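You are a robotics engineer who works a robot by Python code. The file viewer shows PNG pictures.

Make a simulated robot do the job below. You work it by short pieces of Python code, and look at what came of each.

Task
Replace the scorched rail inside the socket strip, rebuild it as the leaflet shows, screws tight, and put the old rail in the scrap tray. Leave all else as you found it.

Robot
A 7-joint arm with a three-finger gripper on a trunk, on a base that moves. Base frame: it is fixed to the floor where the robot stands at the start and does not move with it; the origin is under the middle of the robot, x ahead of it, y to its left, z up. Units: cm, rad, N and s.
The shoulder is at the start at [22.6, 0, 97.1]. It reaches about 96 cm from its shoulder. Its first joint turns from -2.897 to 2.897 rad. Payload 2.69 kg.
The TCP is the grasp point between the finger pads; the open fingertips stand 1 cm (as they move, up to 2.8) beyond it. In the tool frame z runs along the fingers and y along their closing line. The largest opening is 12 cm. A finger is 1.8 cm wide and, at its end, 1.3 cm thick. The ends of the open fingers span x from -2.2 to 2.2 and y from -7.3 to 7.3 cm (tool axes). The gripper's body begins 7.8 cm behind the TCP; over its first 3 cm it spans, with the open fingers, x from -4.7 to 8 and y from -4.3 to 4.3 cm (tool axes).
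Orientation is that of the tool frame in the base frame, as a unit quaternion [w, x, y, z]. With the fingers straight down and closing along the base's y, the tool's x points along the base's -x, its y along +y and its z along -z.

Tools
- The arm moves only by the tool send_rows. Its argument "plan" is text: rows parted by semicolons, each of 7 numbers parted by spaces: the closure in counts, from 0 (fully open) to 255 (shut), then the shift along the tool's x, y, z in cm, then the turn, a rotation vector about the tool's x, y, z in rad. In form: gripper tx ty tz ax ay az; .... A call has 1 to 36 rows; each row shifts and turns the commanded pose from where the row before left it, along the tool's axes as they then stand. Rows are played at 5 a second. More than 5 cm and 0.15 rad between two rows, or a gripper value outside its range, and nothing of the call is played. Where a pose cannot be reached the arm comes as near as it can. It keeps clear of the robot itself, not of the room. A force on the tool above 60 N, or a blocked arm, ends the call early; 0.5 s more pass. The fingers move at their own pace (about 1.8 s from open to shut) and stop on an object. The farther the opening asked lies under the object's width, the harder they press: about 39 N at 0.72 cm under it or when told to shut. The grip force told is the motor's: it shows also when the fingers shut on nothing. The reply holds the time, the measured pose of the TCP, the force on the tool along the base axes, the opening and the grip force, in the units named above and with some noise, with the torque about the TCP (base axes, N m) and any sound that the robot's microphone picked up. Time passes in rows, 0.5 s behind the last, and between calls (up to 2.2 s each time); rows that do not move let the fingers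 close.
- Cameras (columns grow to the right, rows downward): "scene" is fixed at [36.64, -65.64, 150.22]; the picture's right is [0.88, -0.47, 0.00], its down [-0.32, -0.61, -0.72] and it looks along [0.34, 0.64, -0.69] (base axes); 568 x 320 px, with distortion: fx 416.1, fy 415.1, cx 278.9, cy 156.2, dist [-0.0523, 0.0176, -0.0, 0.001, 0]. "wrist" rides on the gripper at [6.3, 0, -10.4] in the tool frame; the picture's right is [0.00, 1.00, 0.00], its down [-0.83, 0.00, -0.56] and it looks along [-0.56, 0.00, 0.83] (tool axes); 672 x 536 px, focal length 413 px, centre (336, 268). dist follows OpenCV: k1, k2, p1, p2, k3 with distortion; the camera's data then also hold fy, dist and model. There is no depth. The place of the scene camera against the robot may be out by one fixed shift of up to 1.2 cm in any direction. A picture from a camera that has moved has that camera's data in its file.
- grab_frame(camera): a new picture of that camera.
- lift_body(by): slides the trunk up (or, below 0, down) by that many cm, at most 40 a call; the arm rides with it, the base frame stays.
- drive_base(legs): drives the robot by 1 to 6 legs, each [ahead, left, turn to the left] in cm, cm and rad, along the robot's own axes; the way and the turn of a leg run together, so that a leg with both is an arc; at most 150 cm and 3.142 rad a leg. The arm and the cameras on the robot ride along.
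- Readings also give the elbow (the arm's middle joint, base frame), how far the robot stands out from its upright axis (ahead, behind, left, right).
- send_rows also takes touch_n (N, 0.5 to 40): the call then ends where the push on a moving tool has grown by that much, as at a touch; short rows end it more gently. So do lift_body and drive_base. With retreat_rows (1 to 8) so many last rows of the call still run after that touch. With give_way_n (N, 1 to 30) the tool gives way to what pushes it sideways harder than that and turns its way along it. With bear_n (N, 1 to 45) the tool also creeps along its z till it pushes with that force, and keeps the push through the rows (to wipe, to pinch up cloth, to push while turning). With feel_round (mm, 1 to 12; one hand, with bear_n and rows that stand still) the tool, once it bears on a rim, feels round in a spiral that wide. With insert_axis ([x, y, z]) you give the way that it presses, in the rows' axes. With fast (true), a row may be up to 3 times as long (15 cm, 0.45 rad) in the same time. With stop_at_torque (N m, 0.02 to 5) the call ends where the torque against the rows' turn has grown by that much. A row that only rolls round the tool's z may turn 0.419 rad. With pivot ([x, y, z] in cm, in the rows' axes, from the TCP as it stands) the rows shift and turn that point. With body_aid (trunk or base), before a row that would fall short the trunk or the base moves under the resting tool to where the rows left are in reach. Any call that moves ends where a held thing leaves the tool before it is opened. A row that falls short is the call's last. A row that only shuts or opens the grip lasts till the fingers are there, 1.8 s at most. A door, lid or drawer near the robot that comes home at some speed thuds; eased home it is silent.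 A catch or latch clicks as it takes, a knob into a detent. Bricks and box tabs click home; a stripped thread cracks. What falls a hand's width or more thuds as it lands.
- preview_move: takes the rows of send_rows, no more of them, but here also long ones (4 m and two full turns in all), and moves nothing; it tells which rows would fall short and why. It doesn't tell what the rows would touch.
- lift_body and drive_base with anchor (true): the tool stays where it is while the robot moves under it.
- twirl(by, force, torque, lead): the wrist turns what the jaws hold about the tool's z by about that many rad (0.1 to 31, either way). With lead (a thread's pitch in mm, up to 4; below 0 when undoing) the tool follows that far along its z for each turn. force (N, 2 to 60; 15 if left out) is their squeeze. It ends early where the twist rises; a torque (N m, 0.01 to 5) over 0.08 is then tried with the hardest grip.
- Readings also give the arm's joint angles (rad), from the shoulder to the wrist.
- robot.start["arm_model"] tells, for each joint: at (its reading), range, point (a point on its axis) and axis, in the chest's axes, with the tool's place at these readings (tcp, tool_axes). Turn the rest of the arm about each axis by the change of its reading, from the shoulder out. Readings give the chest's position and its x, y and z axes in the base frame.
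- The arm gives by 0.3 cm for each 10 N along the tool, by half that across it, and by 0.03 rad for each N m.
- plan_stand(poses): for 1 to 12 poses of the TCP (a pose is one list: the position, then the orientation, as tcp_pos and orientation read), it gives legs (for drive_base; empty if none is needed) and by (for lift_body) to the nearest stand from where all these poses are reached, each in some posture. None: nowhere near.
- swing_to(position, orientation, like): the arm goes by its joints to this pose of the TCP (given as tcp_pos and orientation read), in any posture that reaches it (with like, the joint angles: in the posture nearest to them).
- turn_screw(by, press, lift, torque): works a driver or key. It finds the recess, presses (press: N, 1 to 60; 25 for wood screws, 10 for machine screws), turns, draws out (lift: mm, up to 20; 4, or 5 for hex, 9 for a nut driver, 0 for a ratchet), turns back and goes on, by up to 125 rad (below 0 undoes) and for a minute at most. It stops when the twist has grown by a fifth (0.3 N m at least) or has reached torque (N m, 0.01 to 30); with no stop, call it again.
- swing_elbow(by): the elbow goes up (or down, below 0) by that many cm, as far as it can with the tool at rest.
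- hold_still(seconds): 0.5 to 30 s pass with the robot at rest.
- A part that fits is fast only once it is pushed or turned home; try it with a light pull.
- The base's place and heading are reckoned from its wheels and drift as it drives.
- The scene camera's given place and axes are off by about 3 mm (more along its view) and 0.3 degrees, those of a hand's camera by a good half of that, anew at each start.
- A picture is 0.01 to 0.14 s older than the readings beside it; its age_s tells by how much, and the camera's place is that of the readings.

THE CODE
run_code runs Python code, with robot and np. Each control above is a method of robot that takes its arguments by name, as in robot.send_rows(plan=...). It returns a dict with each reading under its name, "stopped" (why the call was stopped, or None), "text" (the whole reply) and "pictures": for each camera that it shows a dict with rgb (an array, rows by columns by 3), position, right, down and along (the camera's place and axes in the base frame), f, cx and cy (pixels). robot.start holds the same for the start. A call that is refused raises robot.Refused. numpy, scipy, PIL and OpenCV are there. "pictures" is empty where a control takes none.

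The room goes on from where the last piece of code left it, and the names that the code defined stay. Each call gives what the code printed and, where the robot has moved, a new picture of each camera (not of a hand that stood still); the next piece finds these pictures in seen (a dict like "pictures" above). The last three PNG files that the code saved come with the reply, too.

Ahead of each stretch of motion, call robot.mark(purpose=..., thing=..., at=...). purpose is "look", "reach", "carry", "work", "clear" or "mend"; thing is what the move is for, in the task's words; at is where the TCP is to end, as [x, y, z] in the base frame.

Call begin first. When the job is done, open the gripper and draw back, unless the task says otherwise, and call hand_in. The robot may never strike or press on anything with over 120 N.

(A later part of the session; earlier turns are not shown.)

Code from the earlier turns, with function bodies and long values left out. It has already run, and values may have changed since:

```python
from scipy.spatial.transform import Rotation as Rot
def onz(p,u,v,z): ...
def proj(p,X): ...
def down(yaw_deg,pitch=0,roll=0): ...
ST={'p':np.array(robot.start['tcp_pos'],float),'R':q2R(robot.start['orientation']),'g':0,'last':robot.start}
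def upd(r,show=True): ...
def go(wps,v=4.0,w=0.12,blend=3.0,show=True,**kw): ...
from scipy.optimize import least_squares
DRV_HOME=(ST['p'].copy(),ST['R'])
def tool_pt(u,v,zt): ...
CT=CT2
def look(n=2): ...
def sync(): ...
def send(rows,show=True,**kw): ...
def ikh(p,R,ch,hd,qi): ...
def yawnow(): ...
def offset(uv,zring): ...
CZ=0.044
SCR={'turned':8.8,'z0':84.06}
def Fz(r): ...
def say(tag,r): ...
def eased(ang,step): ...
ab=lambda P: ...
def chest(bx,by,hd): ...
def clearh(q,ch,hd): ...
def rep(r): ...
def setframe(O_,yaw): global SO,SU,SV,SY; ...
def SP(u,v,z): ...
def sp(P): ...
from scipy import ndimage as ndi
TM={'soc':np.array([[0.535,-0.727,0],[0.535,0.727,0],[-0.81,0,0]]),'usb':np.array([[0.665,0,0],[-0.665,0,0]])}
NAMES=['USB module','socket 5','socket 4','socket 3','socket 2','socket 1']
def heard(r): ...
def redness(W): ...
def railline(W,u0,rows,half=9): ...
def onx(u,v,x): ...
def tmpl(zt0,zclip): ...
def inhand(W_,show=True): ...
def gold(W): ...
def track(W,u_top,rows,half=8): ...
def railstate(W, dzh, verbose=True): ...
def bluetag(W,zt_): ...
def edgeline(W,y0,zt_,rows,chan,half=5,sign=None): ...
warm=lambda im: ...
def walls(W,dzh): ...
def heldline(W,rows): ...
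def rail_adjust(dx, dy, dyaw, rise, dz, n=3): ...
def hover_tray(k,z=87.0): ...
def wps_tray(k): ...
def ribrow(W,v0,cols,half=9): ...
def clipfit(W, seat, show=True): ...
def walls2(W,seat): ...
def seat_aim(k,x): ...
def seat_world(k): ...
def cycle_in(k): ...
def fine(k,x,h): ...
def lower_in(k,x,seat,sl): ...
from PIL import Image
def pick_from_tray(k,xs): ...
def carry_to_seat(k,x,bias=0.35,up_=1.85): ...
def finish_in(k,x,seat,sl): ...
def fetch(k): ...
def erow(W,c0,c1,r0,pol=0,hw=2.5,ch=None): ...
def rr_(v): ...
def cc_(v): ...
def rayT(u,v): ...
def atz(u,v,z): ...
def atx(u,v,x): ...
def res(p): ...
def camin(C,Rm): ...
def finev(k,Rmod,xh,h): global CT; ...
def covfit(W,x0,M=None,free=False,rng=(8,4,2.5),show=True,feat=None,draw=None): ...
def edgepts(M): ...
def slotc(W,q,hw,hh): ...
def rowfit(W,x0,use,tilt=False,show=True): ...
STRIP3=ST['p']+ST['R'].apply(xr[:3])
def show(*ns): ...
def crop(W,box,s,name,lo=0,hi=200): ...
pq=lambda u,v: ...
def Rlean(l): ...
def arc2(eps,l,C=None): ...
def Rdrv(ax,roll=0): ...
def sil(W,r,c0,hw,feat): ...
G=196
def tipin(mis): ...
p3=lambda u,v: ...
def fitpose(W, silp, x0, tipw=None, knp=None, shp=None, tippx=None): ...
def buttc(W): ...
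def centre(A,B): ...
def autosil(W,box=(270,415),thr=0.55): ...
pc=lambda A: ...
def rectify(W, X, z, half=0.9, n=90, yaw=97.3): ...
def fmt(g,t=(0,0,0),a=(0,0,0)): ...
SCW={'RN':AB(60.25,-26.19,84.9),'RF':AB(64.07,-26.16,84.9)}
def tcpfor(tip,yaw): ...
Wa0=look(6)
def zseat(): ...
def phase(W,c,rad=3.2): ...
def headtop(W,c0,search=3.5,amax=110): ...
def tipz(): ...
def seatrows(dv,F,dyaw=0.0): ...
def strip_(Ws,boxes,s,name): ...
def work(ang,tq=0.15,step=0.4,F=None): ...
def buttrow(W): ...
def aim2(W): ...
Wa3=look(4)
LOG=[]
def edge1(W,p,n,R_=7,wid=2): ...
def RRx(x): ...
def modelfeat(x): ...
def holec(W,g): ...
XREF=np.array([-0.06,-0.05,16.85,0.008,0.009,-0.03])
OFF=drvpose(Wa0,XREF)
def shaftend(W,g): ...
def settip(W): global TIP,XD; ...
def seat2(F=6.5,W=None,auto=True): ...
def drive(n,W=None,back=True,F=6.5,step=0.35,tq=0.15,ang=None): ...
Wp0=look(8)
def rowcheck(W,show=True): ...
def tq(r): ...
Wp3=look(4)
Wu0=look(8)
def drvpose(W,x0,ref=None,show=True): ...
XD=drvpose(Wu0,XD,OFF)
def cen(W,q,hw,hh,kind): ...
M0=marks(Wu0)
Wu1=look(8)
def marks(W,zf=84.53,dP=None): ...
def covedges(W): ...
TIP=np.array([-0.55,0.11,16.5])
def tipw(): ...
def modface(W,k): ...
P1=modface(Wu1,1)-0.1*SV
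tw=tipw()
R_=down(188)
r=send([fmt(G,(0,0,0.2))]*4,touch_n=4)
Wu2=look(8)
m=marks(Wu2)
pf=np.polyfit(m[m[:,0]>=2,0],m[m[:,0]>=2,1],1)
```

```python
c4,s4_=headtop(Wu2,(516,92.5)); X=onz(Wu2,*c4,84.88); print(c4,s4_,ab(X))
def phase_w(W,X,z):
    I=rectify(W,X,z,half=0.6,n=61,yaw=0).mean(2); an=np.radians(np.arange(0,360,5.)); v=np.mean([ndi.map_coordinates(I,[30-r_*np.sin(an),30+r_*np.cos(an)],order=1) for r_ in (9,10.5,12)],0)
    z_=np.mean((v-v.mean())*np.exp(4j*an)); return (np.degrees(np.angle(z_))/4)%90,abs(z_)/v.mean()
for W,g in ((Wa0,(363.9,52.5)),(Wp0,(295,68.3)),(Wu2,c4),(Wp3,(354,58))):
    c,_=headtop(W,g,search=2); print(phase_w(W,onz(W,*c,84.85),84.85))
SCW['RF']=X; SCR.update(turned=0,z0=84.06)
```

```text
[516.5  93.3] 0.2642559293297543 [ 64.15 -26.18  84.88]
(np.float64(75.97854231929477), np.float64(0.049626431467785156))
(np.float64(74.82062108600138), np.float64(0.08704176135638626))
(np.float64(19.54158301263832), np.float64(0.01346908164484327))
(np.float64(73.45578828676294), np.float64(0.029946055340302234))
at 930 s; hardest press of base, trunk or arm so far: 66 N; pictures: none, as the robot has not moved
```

```python
def to_screw(name,label,yaw,zp=86.0,v=2.5):
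    tw=tipw(); y0=yawnow(); tg=np.r_[SCW[name][:2],zseat()+1.3]
    robot.mark(purpose='reach',thing=label,at=list(map(float,tcpfor(tg-[0,0,1.3],yaw))))
    dy=yaw-y0; zp=max(zp,tg[2]); w=[(tcpfor(np.r_[tw[:2],tw[2]+0.5],y0),down(y0),G),(tcpfor(np.r_[tw[:2],zp],y0+np.clip(dy,-8,8)),down(y0+np.clip(dy,-8,8)),G)]
    for f in (0.35,0.7): w.append((tcpfor(np.r_[tw[:2]+(tg-tw)[:2]*f,zp],y0+dy*f),down(y0+dy*f),G))
    w.append((tcpfor(tg,yaw),down(yaw),G))
    r=go(w,v=v,w=0.14,blend=0.8,show=False); h=heard(r); r=send([fmt(G)]); print(h)
    W=look(5); q=settip(W); print('TIP',TIP,q); o=aim2(W); print(o[0],'sc %.2f'%o[2],o[3]); return W
Wb0=to_screw('RF','far right screw',255)
strip_([Wb0],[(316,100,356,140)],16,'z.png')
```

```text
t 932.6 ab [ 64.28 -25.81 102.33] ypr [-104.65    0.02   -0.13] F [-0.32  0.24 -0.72] T [-0.02, 0.02, -0.02] w 3.07 gf 16.3 q [ 0.08  2.02  1.82  1.69 -2.7 ] 
[]
TIP [-0.53  0.07 16.49] [337.29 124.05]
[ 0.1 -0.1  0. ] sc 0.26 (np.float64(-0.8522350015156176), np.float64(0.0451228772414016))
at 933 s; hardest press of base, trunk or arm so far: 66 N; pictures: scene, wrist, z.png
```

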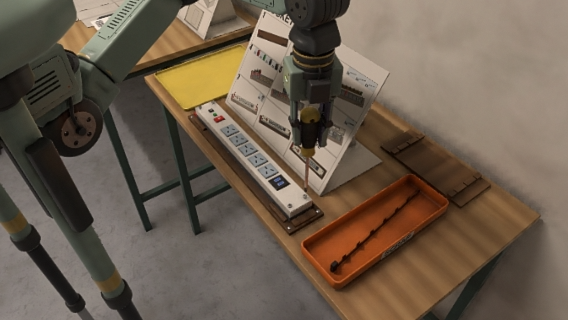

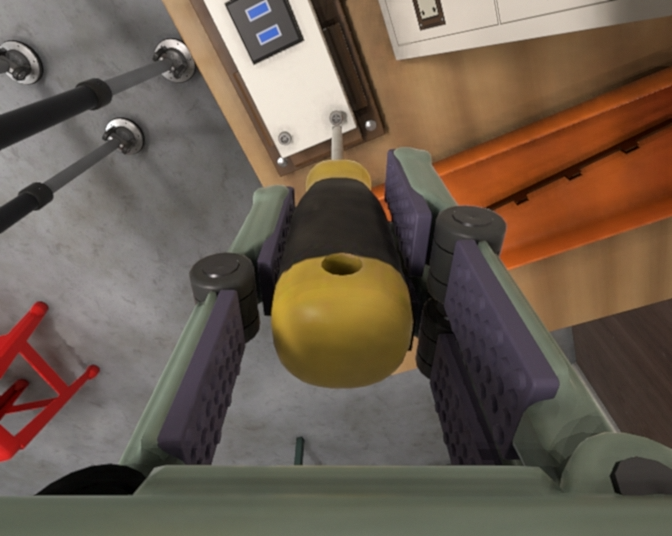

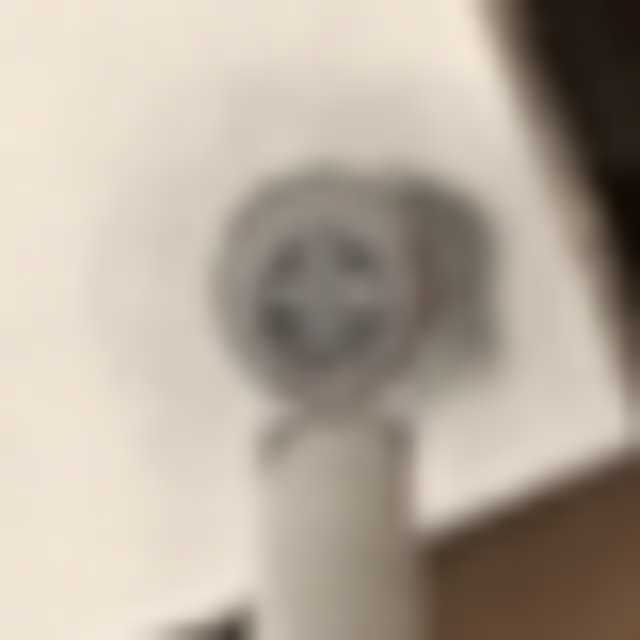

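```python
robot.mark(purpose='work',thing='far right screw (run down)',at=list(map(float,ST['p']-[0,0,1.7])))
def right_it():
    e=TIP[0]+0.2
    if abs(e)<0.22: return
    el=0.12*np.sign(e); r=send([fmt(G,((e+el)/2,0,0))]*2+[fmt(G,(-el,0,0)),fmt(G),fmt(G)],show=False); W=look(3); settip(W); print('righted',TIP,np.round(r['mean force'],1))
LOG.clear()
if seat2(6.5,Wb0) is not None:
    right_it()
    a_=2.33-ST['last']['joint angles'][6]; r=work(a_,0.15,0.35,F=8); say('end',r)
    ok=drive(2); print(ok)
strip_(LOG,[(316,100,356,140)]*3,12,'z.png')
```

```text
TIP [-0.53  0.06 16.49] dv [ 0.1 -0.1] sc 0.26 ph -1/0.05 | seat z 84.50 (84.47) F 4.5 [0.1 0.4] righted [-0.11  0.08 16.5 ] [0.4 1.  2.8]
end turned 5.0 tip [ 66.89 -17.81  84.35] F [-0.15  0.29  7.64] T [0.01, 0.02, 0.04] knob 156.2 q [0.13 1.86 2.27]  
TIP [ 0.09 -0.01 16.48] dv [-0.09 -0.05] sc 0.17 ph 21/0.03 AIM?
False
at 944 s; hardest press of base, trunk or arm so far: 66 N; pictures: scene, wrist, z.png
```

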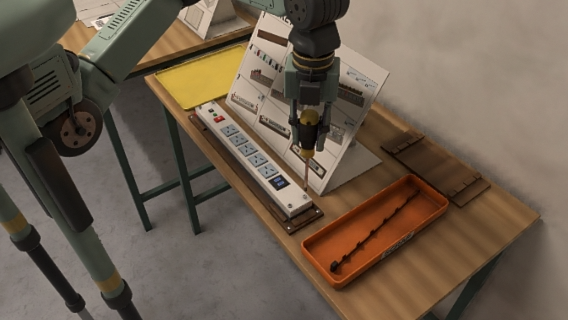

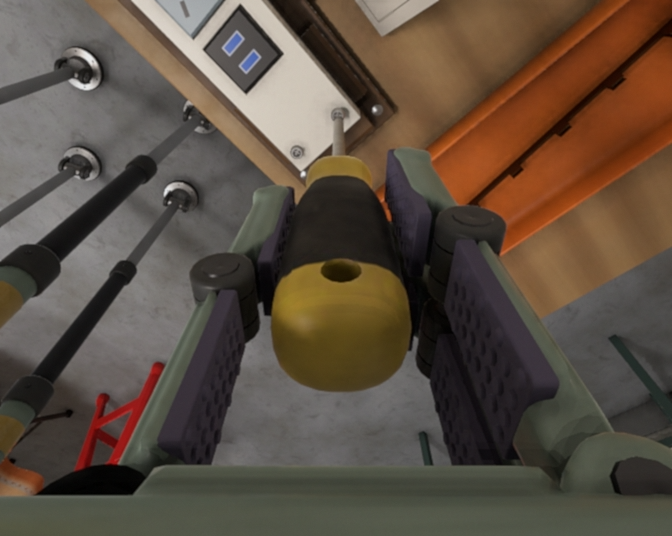

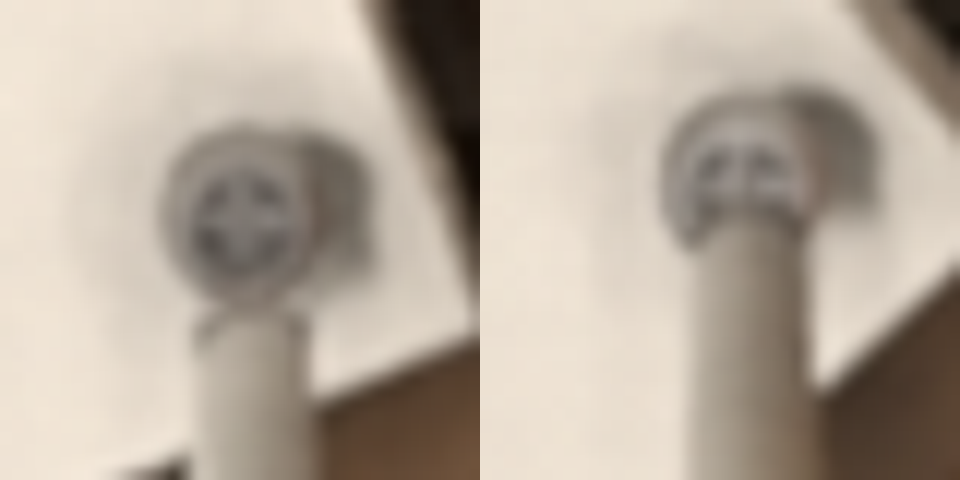

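```python
W=look(8); x_=drvpose(W,XD,OFF); x_=drvpose(W,x_,OFF); g=proj(CT,x_[:3]-[0,0,0.25]); print(shaftend(W,g),shaftend(W,(338.4,117)))
def drawfeat(W,x,name):
    from PIL import ImageDraw
    I=Image.fromarray(np.clip(W['rgb'],0,255).astype(np.uint8)).crop((256,95,426,405)).resize((680,1240),Image.BICUBIC); D=ImageDraw.Draw(I)
    for (p,n),o in zip(modelfeat(x)[0],OFF):
        q=(p+o*n-[256,95]+.5)*4; D.ellipse([q[0]-3,q[1]-3,q[0]+3,q[1]+3],fill=(255,0,0))
    return I
im=Image.new('RGB',(1360,1240)); im.paste(drawfeat(Wb0,drvpose(Wb0,[-0.5,0.07,16.5,-0.02,0,0],OFF),''),(0,0)); im.paste(drawfeat(W,x_,''),(680,0)); im.save('z.png')
```

```text
tip [ 0.06 -0.   16.48] grip [-0.15  0.07] tip px [336.23 114.43] med 0.22
tip [ 0.06 -0.   16.48] grip [-0.15  0.07] tip px [336.23 114.43] med 0.22
(np.float64(337.8213562804851), np.float64(118.07213969722014), array([10.1,  9.8,  9.9])) (np.float64(338.1035311063955), np.float64(118.20000000000033), array([9.3, 9.5, 9.5]))
tip [-0.62  0.03 16.49] grip [-0.16  0.09] tip px [336.8 125.3] med 0.18
at 944 s; hardest press of base, trunk or arm so far: 66 N; pictures: z.png
```

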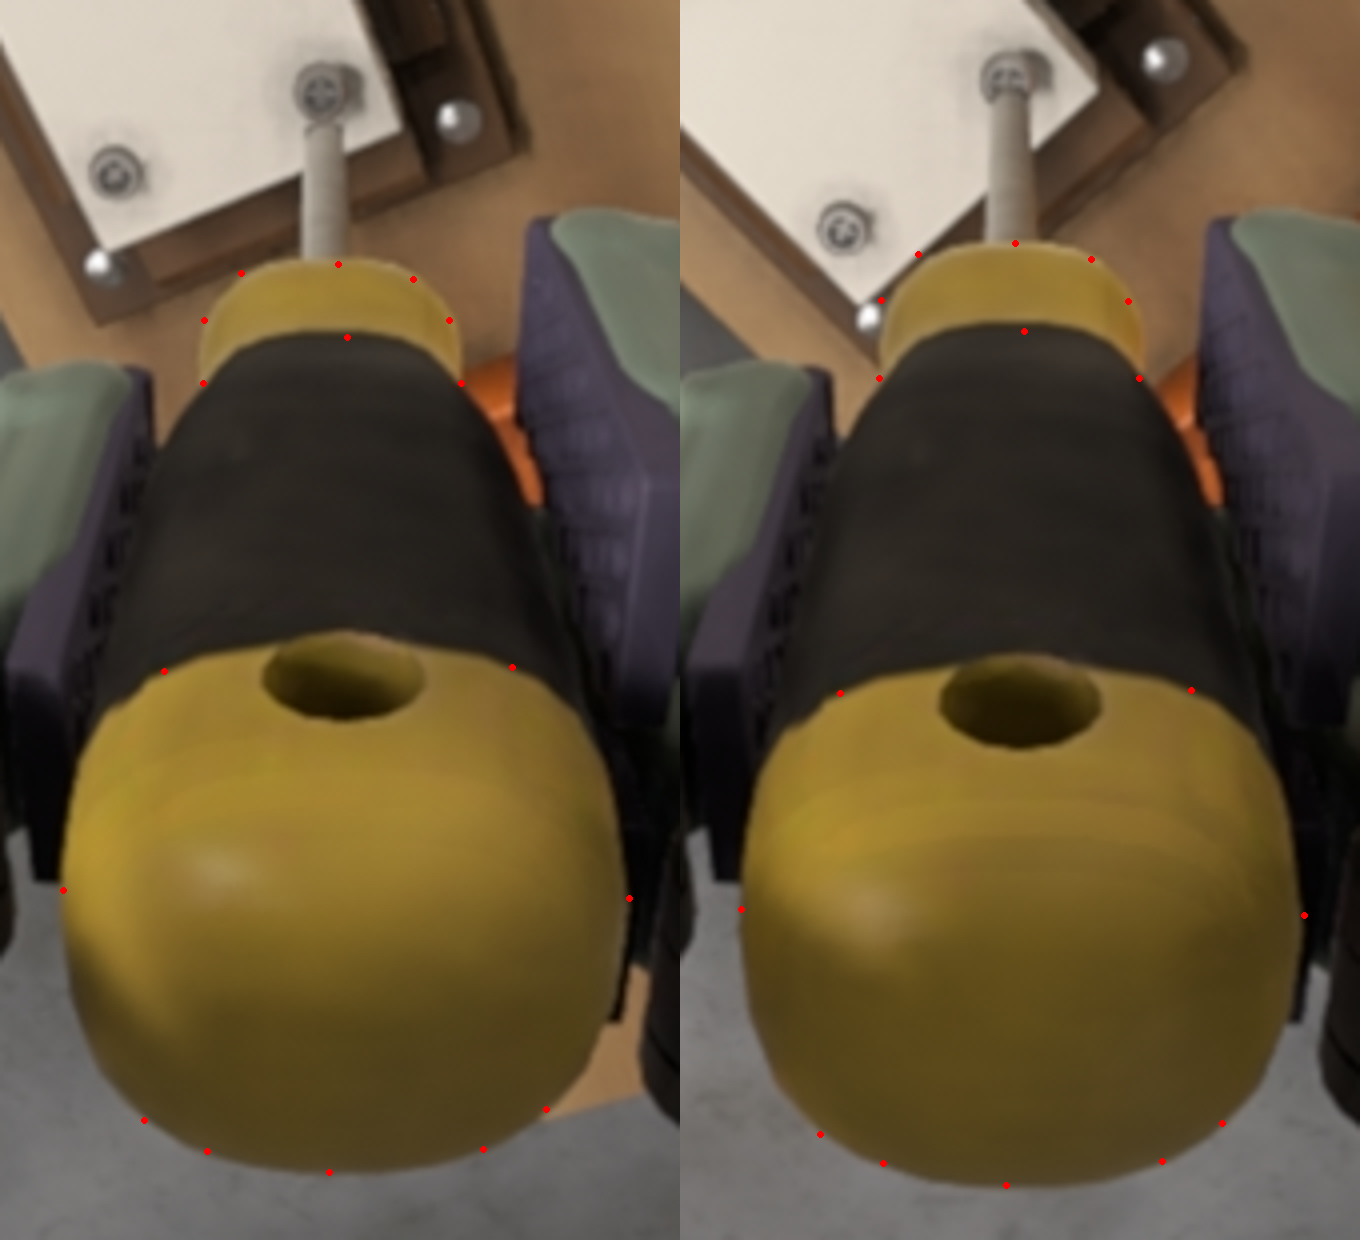

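```python
TIPPX=np.array([338.,116.3])
def settip(W):
    global TIP,XD,TIPPX
    XD=drvpose(W,XD,OFF,show=False); g=proj(CT,XD[:3]-[0,0,0.25]); g=0.6*g+0.4*TIPPX
    c,row,wd=shaftend(W,g+[0,1]); c2,row2,wd=shaftend(W,(c,(row if row is not None else g[1]+2)-1.5))
    q=g.copy(); ok=''
    if abs(c2-g[0])<3.0: q[0]=c2+0.1
    else: ok+='c'
    if row2 is not None and abs(row2-1.8-g[1])<3.5: q[1]=row2-1.8
    else: ok+='r'
    if ok: print('[fallback %s]'%ok,end='')
    t_=tool_pt(q[0],q[1],XD[2]-0.25); TIP=np.array([t_[0],t_[1],XD[2]]); TIPPX=q; return q
def headtop(W,c0,search=3.5,amax=180,occ=None):
    g=W['rgb'].mean(2); an=np.radians(np.linspace(-amax,amax,49)[:-1]); dx,dy=np.sin(an),-np.cos(an)*1.07
    f=lambda c,r_: ndi.map_coordinates(g,[c[1]+dy*r_,c[0]+dx*r_],order=1)
    def vis(c,r_): return np.ones(len(an)) if occ is None else 1-np.clip(6.5-np.abs(c[0]+dx*r_-occ[0]),0,1)*np.clip(c[1]+dy*r_-occ[1]+1.0-0.08*(c[0]+dx*r_-occ[0])**2,0,1)
    def sc(c):
        w1,w2=vis(c,5.0),vis(c,6.5); m=f(c,5.0)
        return 0.7*(w1*np.tanh(3*(m-f(c,3.3))/m)).sum()/(w1.sum()+6)+0.3*(w2*np.tanh(3*(m-f(c,6.5))/m)).sum()/(w2.sum()+6)
    best=max((sc((c0[0]+a,c0[1]+b)),c0[0]+a,c0[1]+b) for a in np.arange(-search,search+.01,.5) for b in np.arange(-search,search+.01,.5))
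    best=max((sc((best[1]+a,best[2]+b)),best[1]+a,best[2]+b) for a in np.arange(-.5,.51,.1) for b in np.arange(-.5,.51,.1))
    return np.array(best[1:]),best[0]
def phase(W,c,rad=3.0,occ=None):
    g=W['rgb'].mean(2); an=np.radians(np.arange(0,360,5.)); v=np.mean([ndi.map_coordinates(g,[c[1]-r_*1.07*np.sin(an),c[0]+r_*np.cos(an)],order=3) for r_ in (rad-0.4,rad,rad+0.4)],0)
    m=np.ones(len(an),bool) if occ is None else c[1]-(rad+0.4)*1.07*np.sin(an)<occ[1]-0.5
    A=np.c_[np.cos(4*an),np.sin(4*an),np.ones(len(an)),np.cos(an),np.sin(an)*(m.mean()>0.7)]
    if m.sum()<25: return 0.0,0.0
    co=np.linalg.lstsq(A[m],v[m],rcond=None)[0]; return np.degrees(np.arctan2(co[1],co[0]))/4, np.hypot(co[0],co[1])/2/v[m].mean()
def aim2(W):
    zr=zseat()+0.43; guess=proj(CT,np.array([TIP[0],TIP[1],TIP[2]+tipz()-zr]))
    c,sc_=headtop(W,guess-[0,1],search=6.0,occ=TIPPX); c=c-[0,0.3]; dv,X,tip=offset(c,zr); ph=phase(W,c+[0,0.3],occ=TIPPX)
    return dv,c,sc_,ph,X
for W_,occ,g_ in ((Wa0,(335.3,114.5),(335,111)),(Wa3,(335.8,116.3),(336,110)),(Wb0,(337.3,124.0),(336,118))):
    c,s_=headtop(W_,g_,search=6,occ=occ); print(c,s_,phase(W_,c,occ=occ))
print(settip(W),TIP,aim2(W))
def unseat_back(ang,liftc=1.3,step=0.28):
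    upz=liftc+CZ*max(Fz(ST['last']),0); sh=Rot.from_euler('z',ang).apply([-0.15,0,0])
    return send([fmt(255,(0,0,-upz*0.25)),fmt(255,(0,0,-upz*0.45)),fmt(255,(sh[0],sh[1],-upz*0.3))]+eased(ang,step),show=False,pivot=list(TIP))
```

```text
[335.1 112. ] 0.39994171556942776 (np.float64(17.794445248814565), np.float64(0.05445926584270095))
[336.6 110.1] 0.3619000454692485 (np.float64(0.8845929908849748), np.float64(0.08727690184564137))
[335.6 118.2] 0.24899459483445985 (np.float64(1.0803412398550472), np.float64(0.045689037006037284))
[338.22 116.34] [-0.06  0.12 16.48] (array([-0.22, -0.06,  0.  ]), array([337.24, 115.47]), np.float64(0.257156039136173), (np.float64(6.248272606843996), np.float64(0.05041771056884911)), array([ 66.79, -17.87,  84.84]))
at 944 s; hardest press of base, trunk or arm so far: 66 N; pictures: none, as the robot has not moved
```

```python
def aim2(W):
    zr=zseat()+0.43; guess=proj(CT,np.array([TIP[0],TIP[1],TIP[2]+tipz()-zr]))
    c0,sc_=headtop(W,guess-[0,1],search=6.0,occ=TIPPX); c=c0-[0,0.6]; dv,X,tip=offset(c,zr); ph=phase(W,c0-[0,0.3],occ=TIPPX)
    return dv,c,sc_,ph,X
def seat2(F=6.5,W=None,auto=True):
    W=look(4) if W is None else W; q=settip(W); dv,c,sc_,ph,X=aim2(W); LOG.append(W)
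    print('TIP',TIP,'dv',dv[:2],'sc %.2f ph %.0f/%.2f'%(sc_,*ph),end=' ')
    if sc_<0.17 or np.hypot(*dv[:2])>0.55 or np.abs(TIP[:2]).max()>0.7: print('AIM?'); return None
    dyaw=np.radians(ph[0]) if (abs(ph[0])>8 and ph[1]>0.035) else 0.0
    if abs(ph[0])>25: print('PHASE?'); return None
    r=send(seatrows(dv,F+1,dyaw),show=False,pivot=list(TIP)); print('| seat z %.2f (%.2f) F %.1f'%(tipz(),zseat(),Fz(r)),np.round(r.get('mean force')[:2],1),heard(r) or '',end=' ')
    if r['stopped'] or Fz(r)>F+5.5 or Fz(r)<2.5 or tipz()>zseat()+0.2: print('SEAT?'); return None
    return r
def drive(n,W=None,back=True,F=6.5,step=0.35,tq=0.15,ang=None):
    for i in range(n):
        if i>0 or back:
            r=unseat_back(-4.712); W=None
            if r['stopped'] or heard(r): print('BACK?',r['stopped'],heard(r)); return False
        if seat2(F,W) is None: return False
        a_=np.clip(2.36-ST['last']['joint angles'][6],0.5,5.2) if ang is None or i>0 else ang
        if abs(a_-4.712)<0.15: a_=4.712
        r=work(a_,tq,step,F=F+1.5)
        print('| end turned %.1f z %.2f'%(SCR['turned'],tipz()),'F',np.round(r.get('mean force',r['wrist_force']),1),'Tz',r['torque'][2],'q7',r['joint angles'][6],r['stopped'] or '',heard(r) or '')
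        if r['stopped'] or heard(r): return 'stop'
    return True
LOG.clear(); ok=drive(3,W=W,back=False); print(ok)
strip_(LOG,[(316,97,356,137)]*3,12,'z.png')
```

```text
TIP [-0.06  0.12 16.48] dv [-0.2  -0.06] sc 0.26 ph 5/0.06 | seat z 84.29 (84.41) F 8.2 [0.5 0.2]  | end turned 9.8 z 84.29 F [-0.1  1.4  4.9] Tz -0.01 q7 2.264  
TIP [-0.07  0.15 16.47] dv [0.21 0.03] sc 0.30 ph 1/0.07 | seat z 84.35 (84.35) F 5.9 [-0.3  0. ]  | end turned 14.5 z 84.30 F [0.  0.6 6.9] Tz 0.01 q7 2.272  
TIP [-0.03  0.2  16.47] dv [ 0.1  -0.11] sc 0.35 ph 3/0.07 | seat z 84.24 (84.29) F 6.4 [ 0.2 -0.1]  | end turned 19.2 z 84.20 F [0.4 0.5 7.9] Tz -0.03 q7 2.267  
True
at 968 s; hardest press of base, trunk or arm so far: 66 N; pictures: scene, wrist, z.png
```

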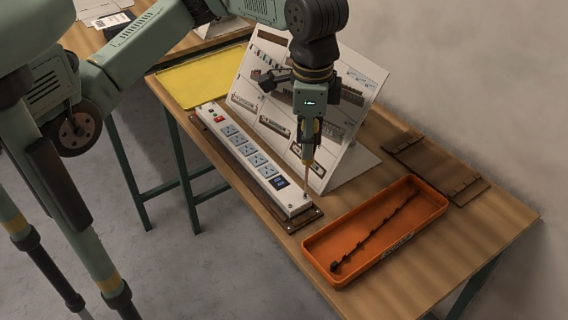

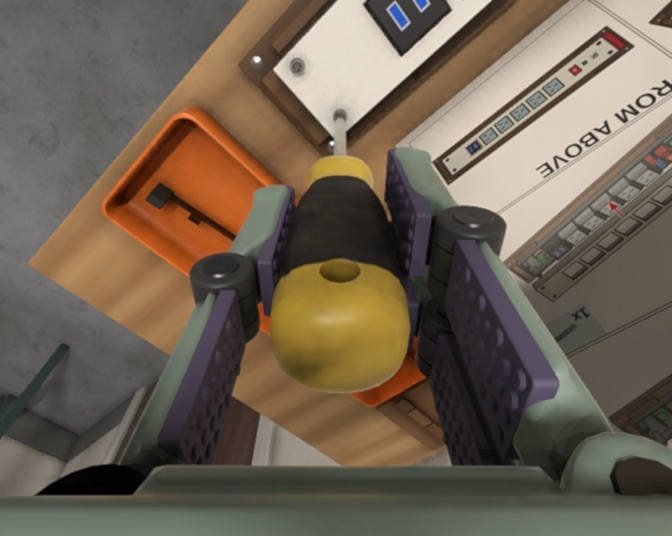

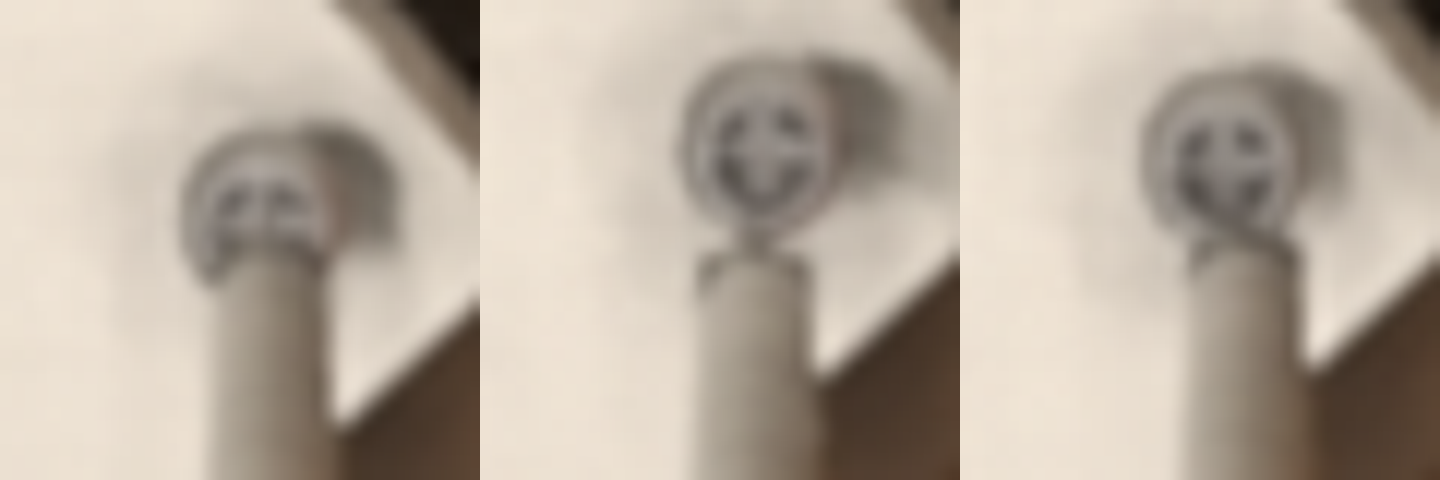

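```python
LOG.clear(); ok=drive(2,tq=0.11)
if ok is True: ok=drive(1,F=7.5,step=0.17,tq=0.09,ang=5.2)
print(ok); strip_(LOG,[(316,97,356,137)]*3,12,'z.png')
```

```text
TIP [-0.05  0.21 16.48] dv [0.16 0.02] sc 0.37 ph 3/0.08 | seat z 84.16 (84.24) F 5.3 [-0.2  0. ]  | end turned 23.9 z 84.10 F [0.  0.8 6.7] Tz 0.0 q7 2.264  
TIP [-0.02  0.24 16.47] dv [0.08 0.01] sc 0.38 ph 1/0.07 | seat z 84.15 (84.18) F 8.3 [0.4 1. ]  | end turned 28.6 z 84.06 F [-0.2  1.1  6.1] Tz 0.0 q7 2.257  
TIP [-0.01  0.29 16.46] dv [ 0.27 -0.05] sc 0.36 ph 3/0.06 | seat z 84.04 (84.12) F 8.1 [-0.3 -0. ]  | end turned 32.1 z 84.03 F [ 0.5  0.  -0.2] Tz 0.02 q7 1.07 stopped in row 22: the torque grew by the amount asked; the commanded pose is now the measured one 
stop
at 999 s; hardest press of base, trunk or arm so far: 66 N; pictures: scene, wrist, z.png
```

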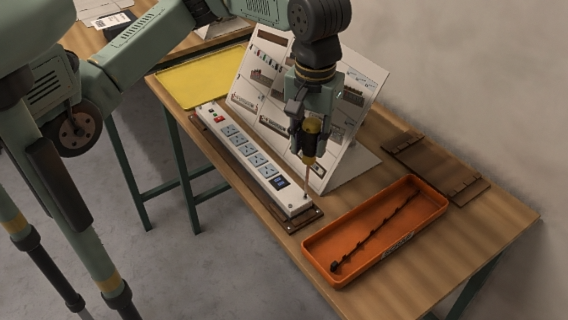

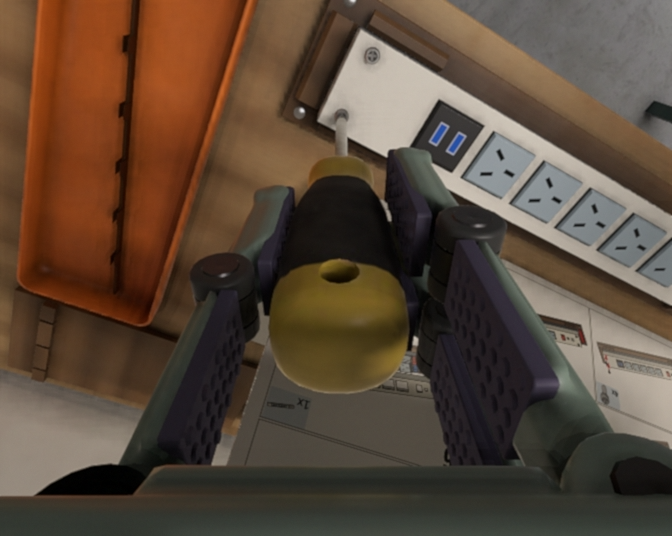

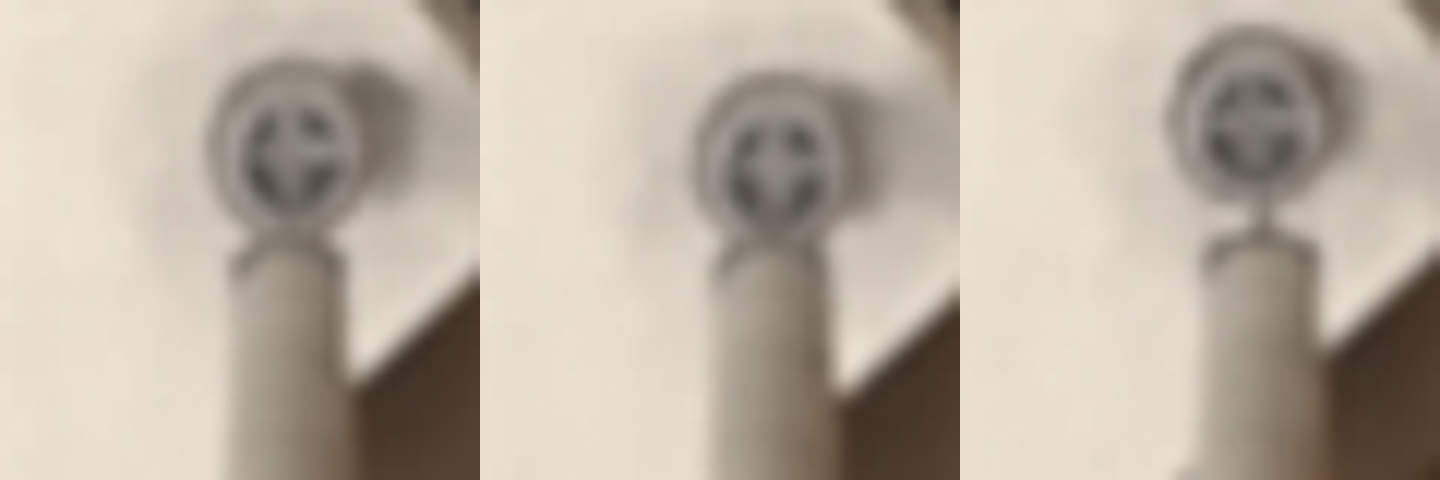

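```python
SCW['RF']=tipw(); THRF=SCR['turned']
SCW['LN']=SCW['RN']*[1,1,0]+39.68*down(97.9).apply([-1,0,0])+[0,0,84.9]; SCW['LF']=SCW['RF']*[1,1,0]+39.68*down(97.9).apply([-1,0,0])+[0,0,84.9]
print({k:ab(v) for k,v in SCW.items()})
qq=np.array(ST['last']['joint angles'])
for st in [(9.43,-8.9,0.602),(3.4,8.7,0.46),(6,0,0.6),(4,5,0.55),(6,8,0.4),(10.9,13.1,0.0)]:
    ch=chest(*st); print(st)
    for n,p,R in [('RN',np.r_[SCW['RN'][:2],101],down(97)),('RF',np.r_[SCW['RF'][:2],101],down(97)),('LN',np.r_[SCW['LN'][:2],101],down(97)),('LF',np.r_[SCW['LF'][:2],101],down(97)),('home',DRV_HOME[0],DRV_HOME[1])]:
        q,e=ikh(p,R,ch,st[2],np.r_[qq[:6],0.0]); print('  ',n,e,q,clearh(q,ch,st[2]))
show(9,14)
```

```text
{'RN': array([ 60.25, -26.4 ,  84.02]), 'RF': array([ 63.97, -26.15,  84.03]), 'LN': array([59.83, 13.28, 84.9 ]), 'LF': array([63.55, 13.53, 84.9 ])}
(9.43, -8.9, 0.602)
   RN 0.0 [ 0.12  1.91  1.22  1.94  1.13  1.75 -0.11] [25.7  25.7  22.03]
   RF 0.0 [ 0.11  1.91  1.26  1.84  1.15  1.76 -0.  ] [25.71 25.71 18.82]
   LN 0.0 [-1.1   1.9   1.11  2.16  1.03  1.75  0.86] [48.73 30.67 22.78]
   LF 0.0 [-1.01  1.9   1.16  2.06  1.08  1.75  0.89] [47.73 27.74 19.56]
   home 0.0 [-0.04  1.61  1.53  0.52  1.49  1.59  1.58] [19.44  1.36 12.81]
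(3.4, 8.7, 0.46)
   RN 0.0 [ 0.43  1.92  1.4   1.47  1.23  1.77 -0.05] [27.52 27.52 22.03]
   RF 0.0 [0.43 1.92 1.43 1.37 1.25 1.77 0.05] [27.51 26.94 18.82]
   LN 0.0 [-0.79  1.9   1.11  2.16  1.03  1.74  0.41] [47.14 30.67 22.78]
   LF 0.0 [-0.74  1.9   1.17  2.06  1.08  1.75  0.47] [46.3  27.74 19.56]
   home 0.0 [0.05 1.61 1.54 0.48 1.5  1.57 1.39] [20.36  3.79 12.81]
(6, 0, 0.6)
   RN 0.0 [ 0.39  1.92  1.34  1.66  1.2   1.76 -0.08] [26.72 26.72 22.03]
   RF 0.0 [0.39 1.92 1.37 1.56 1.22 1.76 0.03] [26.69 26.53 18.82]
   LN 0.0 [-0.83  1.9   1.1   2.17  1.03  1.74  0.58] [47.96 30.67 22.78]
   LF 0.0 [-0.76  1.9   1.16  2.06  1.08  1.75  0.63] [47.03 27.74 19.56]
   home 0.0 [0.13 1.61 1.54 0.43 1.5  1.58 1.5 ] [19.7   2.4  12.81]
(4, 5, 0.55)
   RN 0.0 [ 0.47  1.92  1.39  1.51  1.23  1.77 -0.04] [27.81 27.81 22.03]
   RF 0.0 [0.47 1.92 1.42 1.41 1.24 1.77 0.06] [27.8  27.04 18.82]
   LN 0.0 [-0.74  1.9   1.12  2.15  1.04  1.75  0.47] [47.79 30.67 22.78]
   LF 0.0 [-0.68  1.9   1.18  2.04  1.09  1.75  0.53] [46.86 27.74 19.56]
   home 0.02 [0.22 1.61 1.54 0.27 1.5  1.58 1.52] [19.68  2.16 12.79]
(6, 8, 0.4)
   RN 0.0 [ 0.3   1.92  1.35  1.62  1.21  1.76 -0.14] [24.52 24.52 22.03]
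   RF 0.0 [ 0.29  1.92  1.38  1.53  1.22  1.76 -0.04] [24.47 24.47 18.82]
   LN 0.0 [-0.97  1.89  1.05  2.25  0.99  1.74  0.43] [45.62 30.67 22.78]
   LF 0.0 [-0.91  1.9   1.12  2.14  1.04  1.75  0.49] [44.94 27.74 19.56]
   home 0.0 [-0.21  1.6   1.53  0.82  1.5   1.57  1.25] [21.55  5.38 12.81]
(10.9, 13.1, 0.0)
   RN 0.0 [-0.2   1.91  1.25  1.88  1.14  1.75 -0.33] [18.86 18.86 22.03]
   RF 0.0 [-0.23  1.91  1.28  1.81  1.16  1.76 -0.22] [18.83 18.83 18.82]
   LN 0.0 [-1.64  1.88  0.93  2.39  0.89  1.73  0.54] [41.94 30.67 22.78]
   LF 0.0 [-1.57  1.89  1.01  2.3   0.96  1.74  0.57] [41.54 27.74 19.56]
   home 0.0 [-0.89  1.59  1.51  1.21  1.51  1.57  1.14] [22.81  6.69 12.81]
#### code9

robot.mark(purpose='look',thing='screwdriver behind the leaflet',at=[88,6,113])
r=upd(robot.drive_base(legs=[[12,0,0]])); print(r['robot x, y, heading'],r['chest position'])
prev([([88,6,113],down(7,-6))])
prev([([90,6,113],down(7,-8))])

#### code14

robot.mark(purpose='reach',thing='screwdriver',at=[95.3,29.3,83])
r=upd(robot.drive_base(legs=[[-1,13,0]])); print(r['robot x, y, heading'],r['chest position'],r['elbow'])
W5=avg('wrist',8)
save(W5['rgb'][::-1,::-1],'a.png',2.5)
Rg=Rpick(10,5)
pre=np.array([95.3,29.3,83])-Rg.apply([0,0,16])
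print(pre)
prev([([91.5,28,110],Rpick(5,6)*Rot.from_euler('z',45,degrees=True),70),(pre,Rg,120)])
at 999 s; hardest press of base, trunk or arm so far: 66 N; pictures: none, as the robot has not moved
```

```python
robot.mark(purpose='reach',thing='far left screw',at=list(map(float,tcpfor(SCW['LF'],230))))
r=send([fmt(G,(0,0,-d_)) for d_ in (0.3,0.7,1.2,0.9)],show=False); print(heard(r))
r=robot.drive_base(legs=[[3.45,17.06,-0.122]]); upd(r,False); sync(); rep(r); st=r['robot x, y, heading']; print(st); HD=st[2]; CH=chest(*st)
SCR.update(turned=0,z0=84.06); tw=tipw(); y0=yawnow(); print(y0)
yaw1=200; tg=np.r_[SCW['LF'][:2],86.3]
w=[(tcpfor(np.r_[tw[:2]+(tg-tw)[:2]*f,87.1],y0+(yaw1-y0)*f),down(y0+(yaw1-y0)*f),G) for f in (0.3,0.6,0.9)]+[(tcpfor(tg,yaw1),down(yaw1),G)]
r=go(w,v=3.0,w=0.14,blend=0.8,show=False); h=heard(r); r=send([fmt(G)]); print(h)
Wl0=look(8); settip(Wl0); print(TIP); crop(Wl0,(286,80,406,200),8,'z.png',0,255)
```

```text
[]
t 1002.3 ab [ 58.03 -16.38 103.86] ypr [28.11  0.32  0.32] F [-0.4 -0.1 -1. ] T [0.02, 0.01, -0.05] w 3.07 gf 15.4 q [0.15 1.9  1.78 1.83 1.09] 
[3.5, 7.28, 0.481]
28.106367305076756
t 1008.2 ab [ 63.58  13.87 103.06] ypr [-160.4    -0.01    0.18] F [ 0.09 -0.44 -0.91] T [0.0, -0.02, 0.0] w 3.07 gf 16.3 q [-0.77  1.98  2.02  1.71 -1.24] 
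[]
[-0.01  0.29 16.47]
at 1008 s; hardest press of base, trunk or arm so far: 66 N; pictures: scene, wrist, z.png
```

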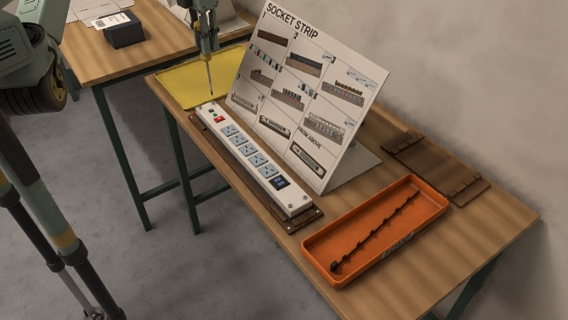

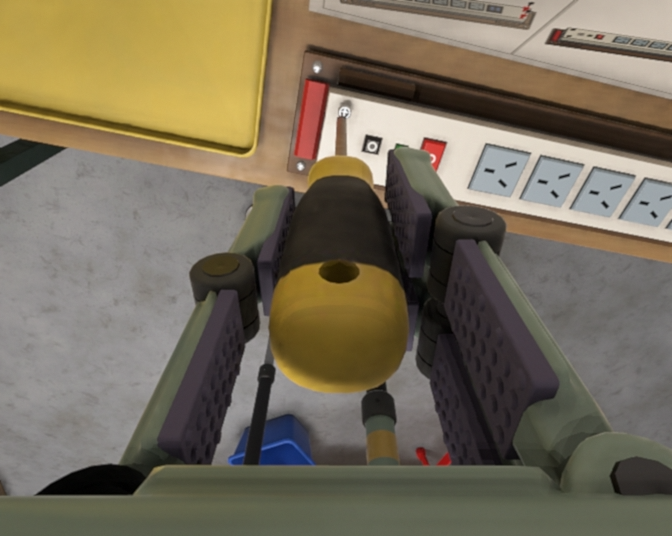

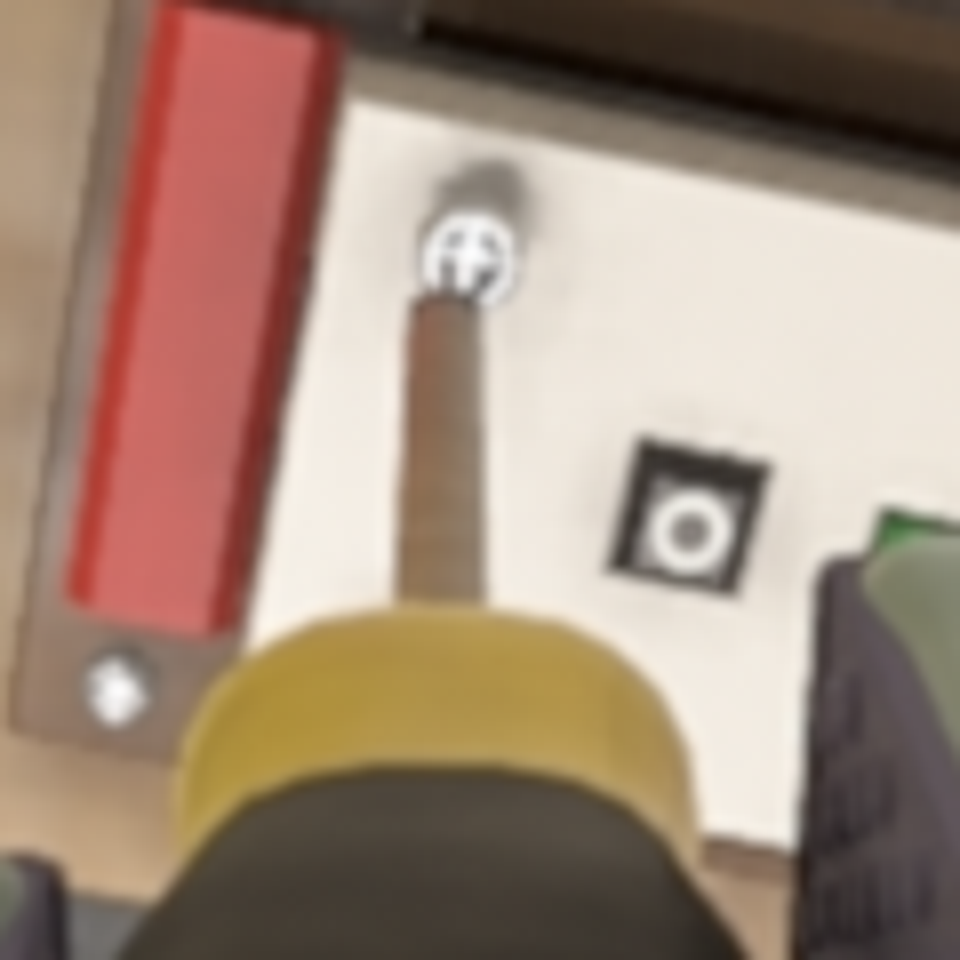

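```python
def shaftend(W,g):
    im=W['rgb'].mean(2); cs=[]
    for dr in (7,10,13):
        l=edge1(W,(g[0]-5,g[1]+dr),(-1,0),3,1)[0]; r_=edge1(W,(g[0]+5,g[1]+dr),(1,0),3,1)[0]; cs.append((g[0]+(r_-l)/2,10+l+r_))
    cs=np.array(cs); c=np.median(cs[:,0])-0.15
    ts=np.arange(g[1]+7,g[1]-4,-0.1); v=np.mean([ndi.map_coordinates(im,[ts+0.1*o*o,np.full_like(ts,c+o)],order=3) for o in (-3,-2,-1,0,1,2,3)],0)
    s0=v[:25].mean(); m=v/s0; i=np.argmax(m<0.9) if (m<0.9).any() else None; j=np.argmax(m>1.15) if (m>1.15).any() else None
    if j is not None and (i is None or j<i-5): return c,ts[j]+1.2,np.round(cs[:,1],1)
    return c,(None if i is None else ts[i]),np.round(cs[:,1],1)
print(settip(Wl0),TIP)
c,s_=headtop(Wl0,(344,111.8),search=2,occ=TIPPX); print(c,s_,phase(Wl0,c,occ=TIPPX))
X=offset(c-[0,0.4],84.9)[1]; DR=X-SCW['LF']; DR[2]=0; print('drift',DR)
for k_ in SCW: SCW[k_]=SCW[k_]+DR
yaw1=282; tg=np.r_[X[:2],85.8]; y0=yawnow(); tw=tipw()
pe=tcpfor(tg,yaw1)-0.15*down(yaw1).apply([1,0,0])
r=go([(pe,down(yaw1),G)],w=0.145,show=False); r=send([fmt(G)])
Wl1=look(6); print(settip(Wl1),TIP,aim2(Wl1)); strip_([Wl1],[(320,95,360,135)],16,'z.png')
```

```text
[340.92 115.61] [-0.01  0.29 16.47]
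[344.3 112.3] 0.4159071443850259 (np.float64(-8.283474262061008), np.float64(0.05286508253944462))
drift [-0.05 -0.3   0.  ]
t 1011.3 ab [ 63.19  13.06 102.06] ypr [-77.5    0.04   0.09] F [-0.4   0.49 -0.46] T [0.0, 0.0, 0.03] w 3.07 gf 15.6 q [-0.77  2.02  2.05  1.66 -2.69] 
[340.99 115.64] [-0.01  0.29 16.46] (array([0.29, 0.14, 0.  ]), array([343.04, 107.23]), np.float64(0.2675003938010684), (np.float64(-6.046052297588007), np.float64(0.05503170570774158)), array([61.4 , 21.36, 84.9 ]))
at 1011 s; hardest press of base, trunk or arm so far: 66 N; pictures: scene, wrist, z.png
```

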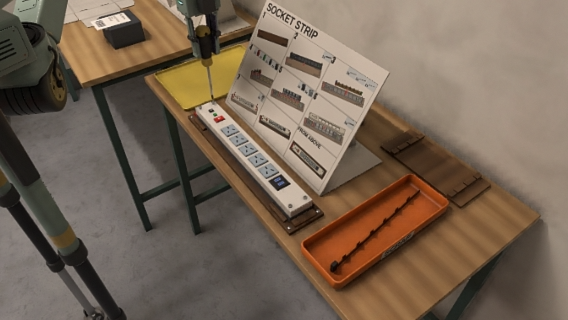

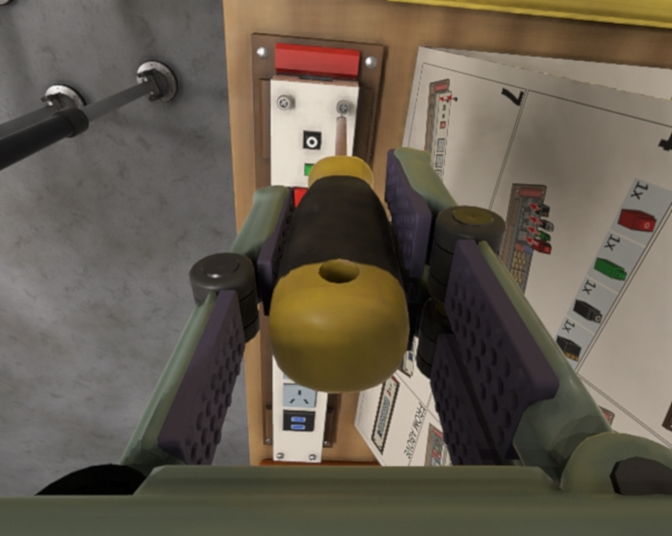

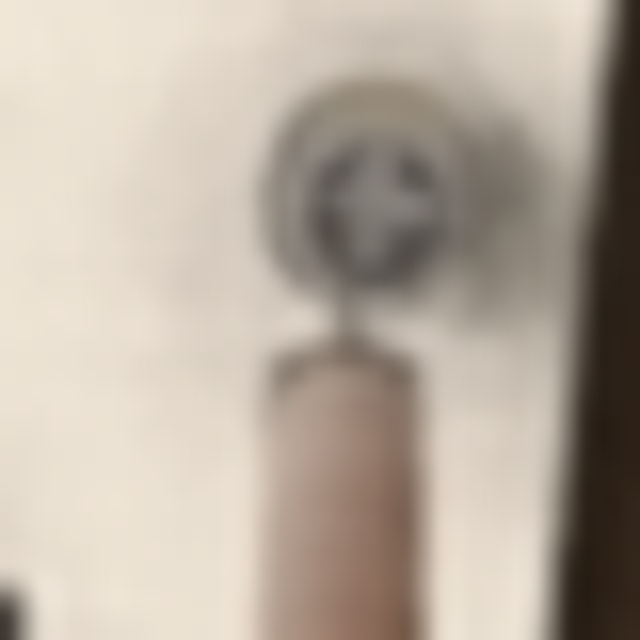

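```python
c,s_=headtop(Wl1,(284,101.5),search=3); XLN=offset(c-[0,0.4],84.9)[1]; print(ab(XLN),phase_w(Wl1,onz(Wl1,*c,84.85),84.85),phase(Wl1,c)); SCW['LN']=XLN
def right_it():
    ex=TIP[0]+0.15; ey=TIP[1]-0.05; ex*=abs(ex)>0.3; ey*=abs(ey)>0.22
    if ex==0 and ey==0: return
    el=np.array([0.05*np.sign(ex),0.1*np.sign(ey),0]); e=np.array([ex,ey,0])
    r=send([fmt(G,(e+el)/2)]*2+[fmt(G,-el),fmt(G),fmt(G)],show=False); W=look(3); x_=drvpose(W,XD,OFF,show=False); print('righted',x_[:3],np.round(r['mean force'],1)); settip(W); print(TIP)
robot.mark(purpose='work',thing='far left screw (run down)',at=list(map(float,ST['p']-[0,0,1.5])))
LOG.clear()
if seat2(6.5,Wl1) is not None:
    right_it()
    a_=2.36-ST['last']['joint angles'][6]; r=work(a_,0.15,0.35,F=8); say('end',r)
    ok=drive(2); print(ok)
strip_(LOG,[(320,95,360,135)]*3,12,'z.png')
```

```text
[59.81 13.33 84.9 ] (np.float64(44.09403575867349), np.float64(0.0654279942164023)) (np.float64(32.9130691140884), np.float64(0.06827912757801412))
TIP [-0.02  0.29 16.46] dv [0.29 0.14] sc 0.27 ph -6/0.06 | seat z 84.47 (84.47) F 6.8 [ 0.  -0.8]  righted [ 0.    0.38 16.49] [-1.4 -1.   4.9]
[-0.1   0.24 16.49]
end turned 5.0 tip [61.47 21.18 84.32] F [-0.45 -0.7   4.34] T [-0.13, 0.07, 0.01] knob 155.51 q [-0.7   1.87  2.27]  
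TIP [ 0.06  0.35 16.44] dv [-0.09 -0.31] sc 0.35 ph 1/0.05 | seat z 84.37 (84.41) F 8.3 [0.1 0.4]  | end turned 9.7 z 84.23 F [-0.9  0.5  7.4] Tz 0.05 q7 2.251  
TIP [ 0.03  0.34 16.44] dv [0.16 0.02] sc 0.32 ph -3/0.09 | seat z 84.27 (84.35) F 5.2 [-0.2  0.7]  | end turned 14.5 z 84.25 F [-0.4  1.   7.5] Tz 0.0 q7 2.253  
True
at 1037 s; hardest press of base, trunk or arm so far: 66 N; pictures: scene, wrist, z.png
```

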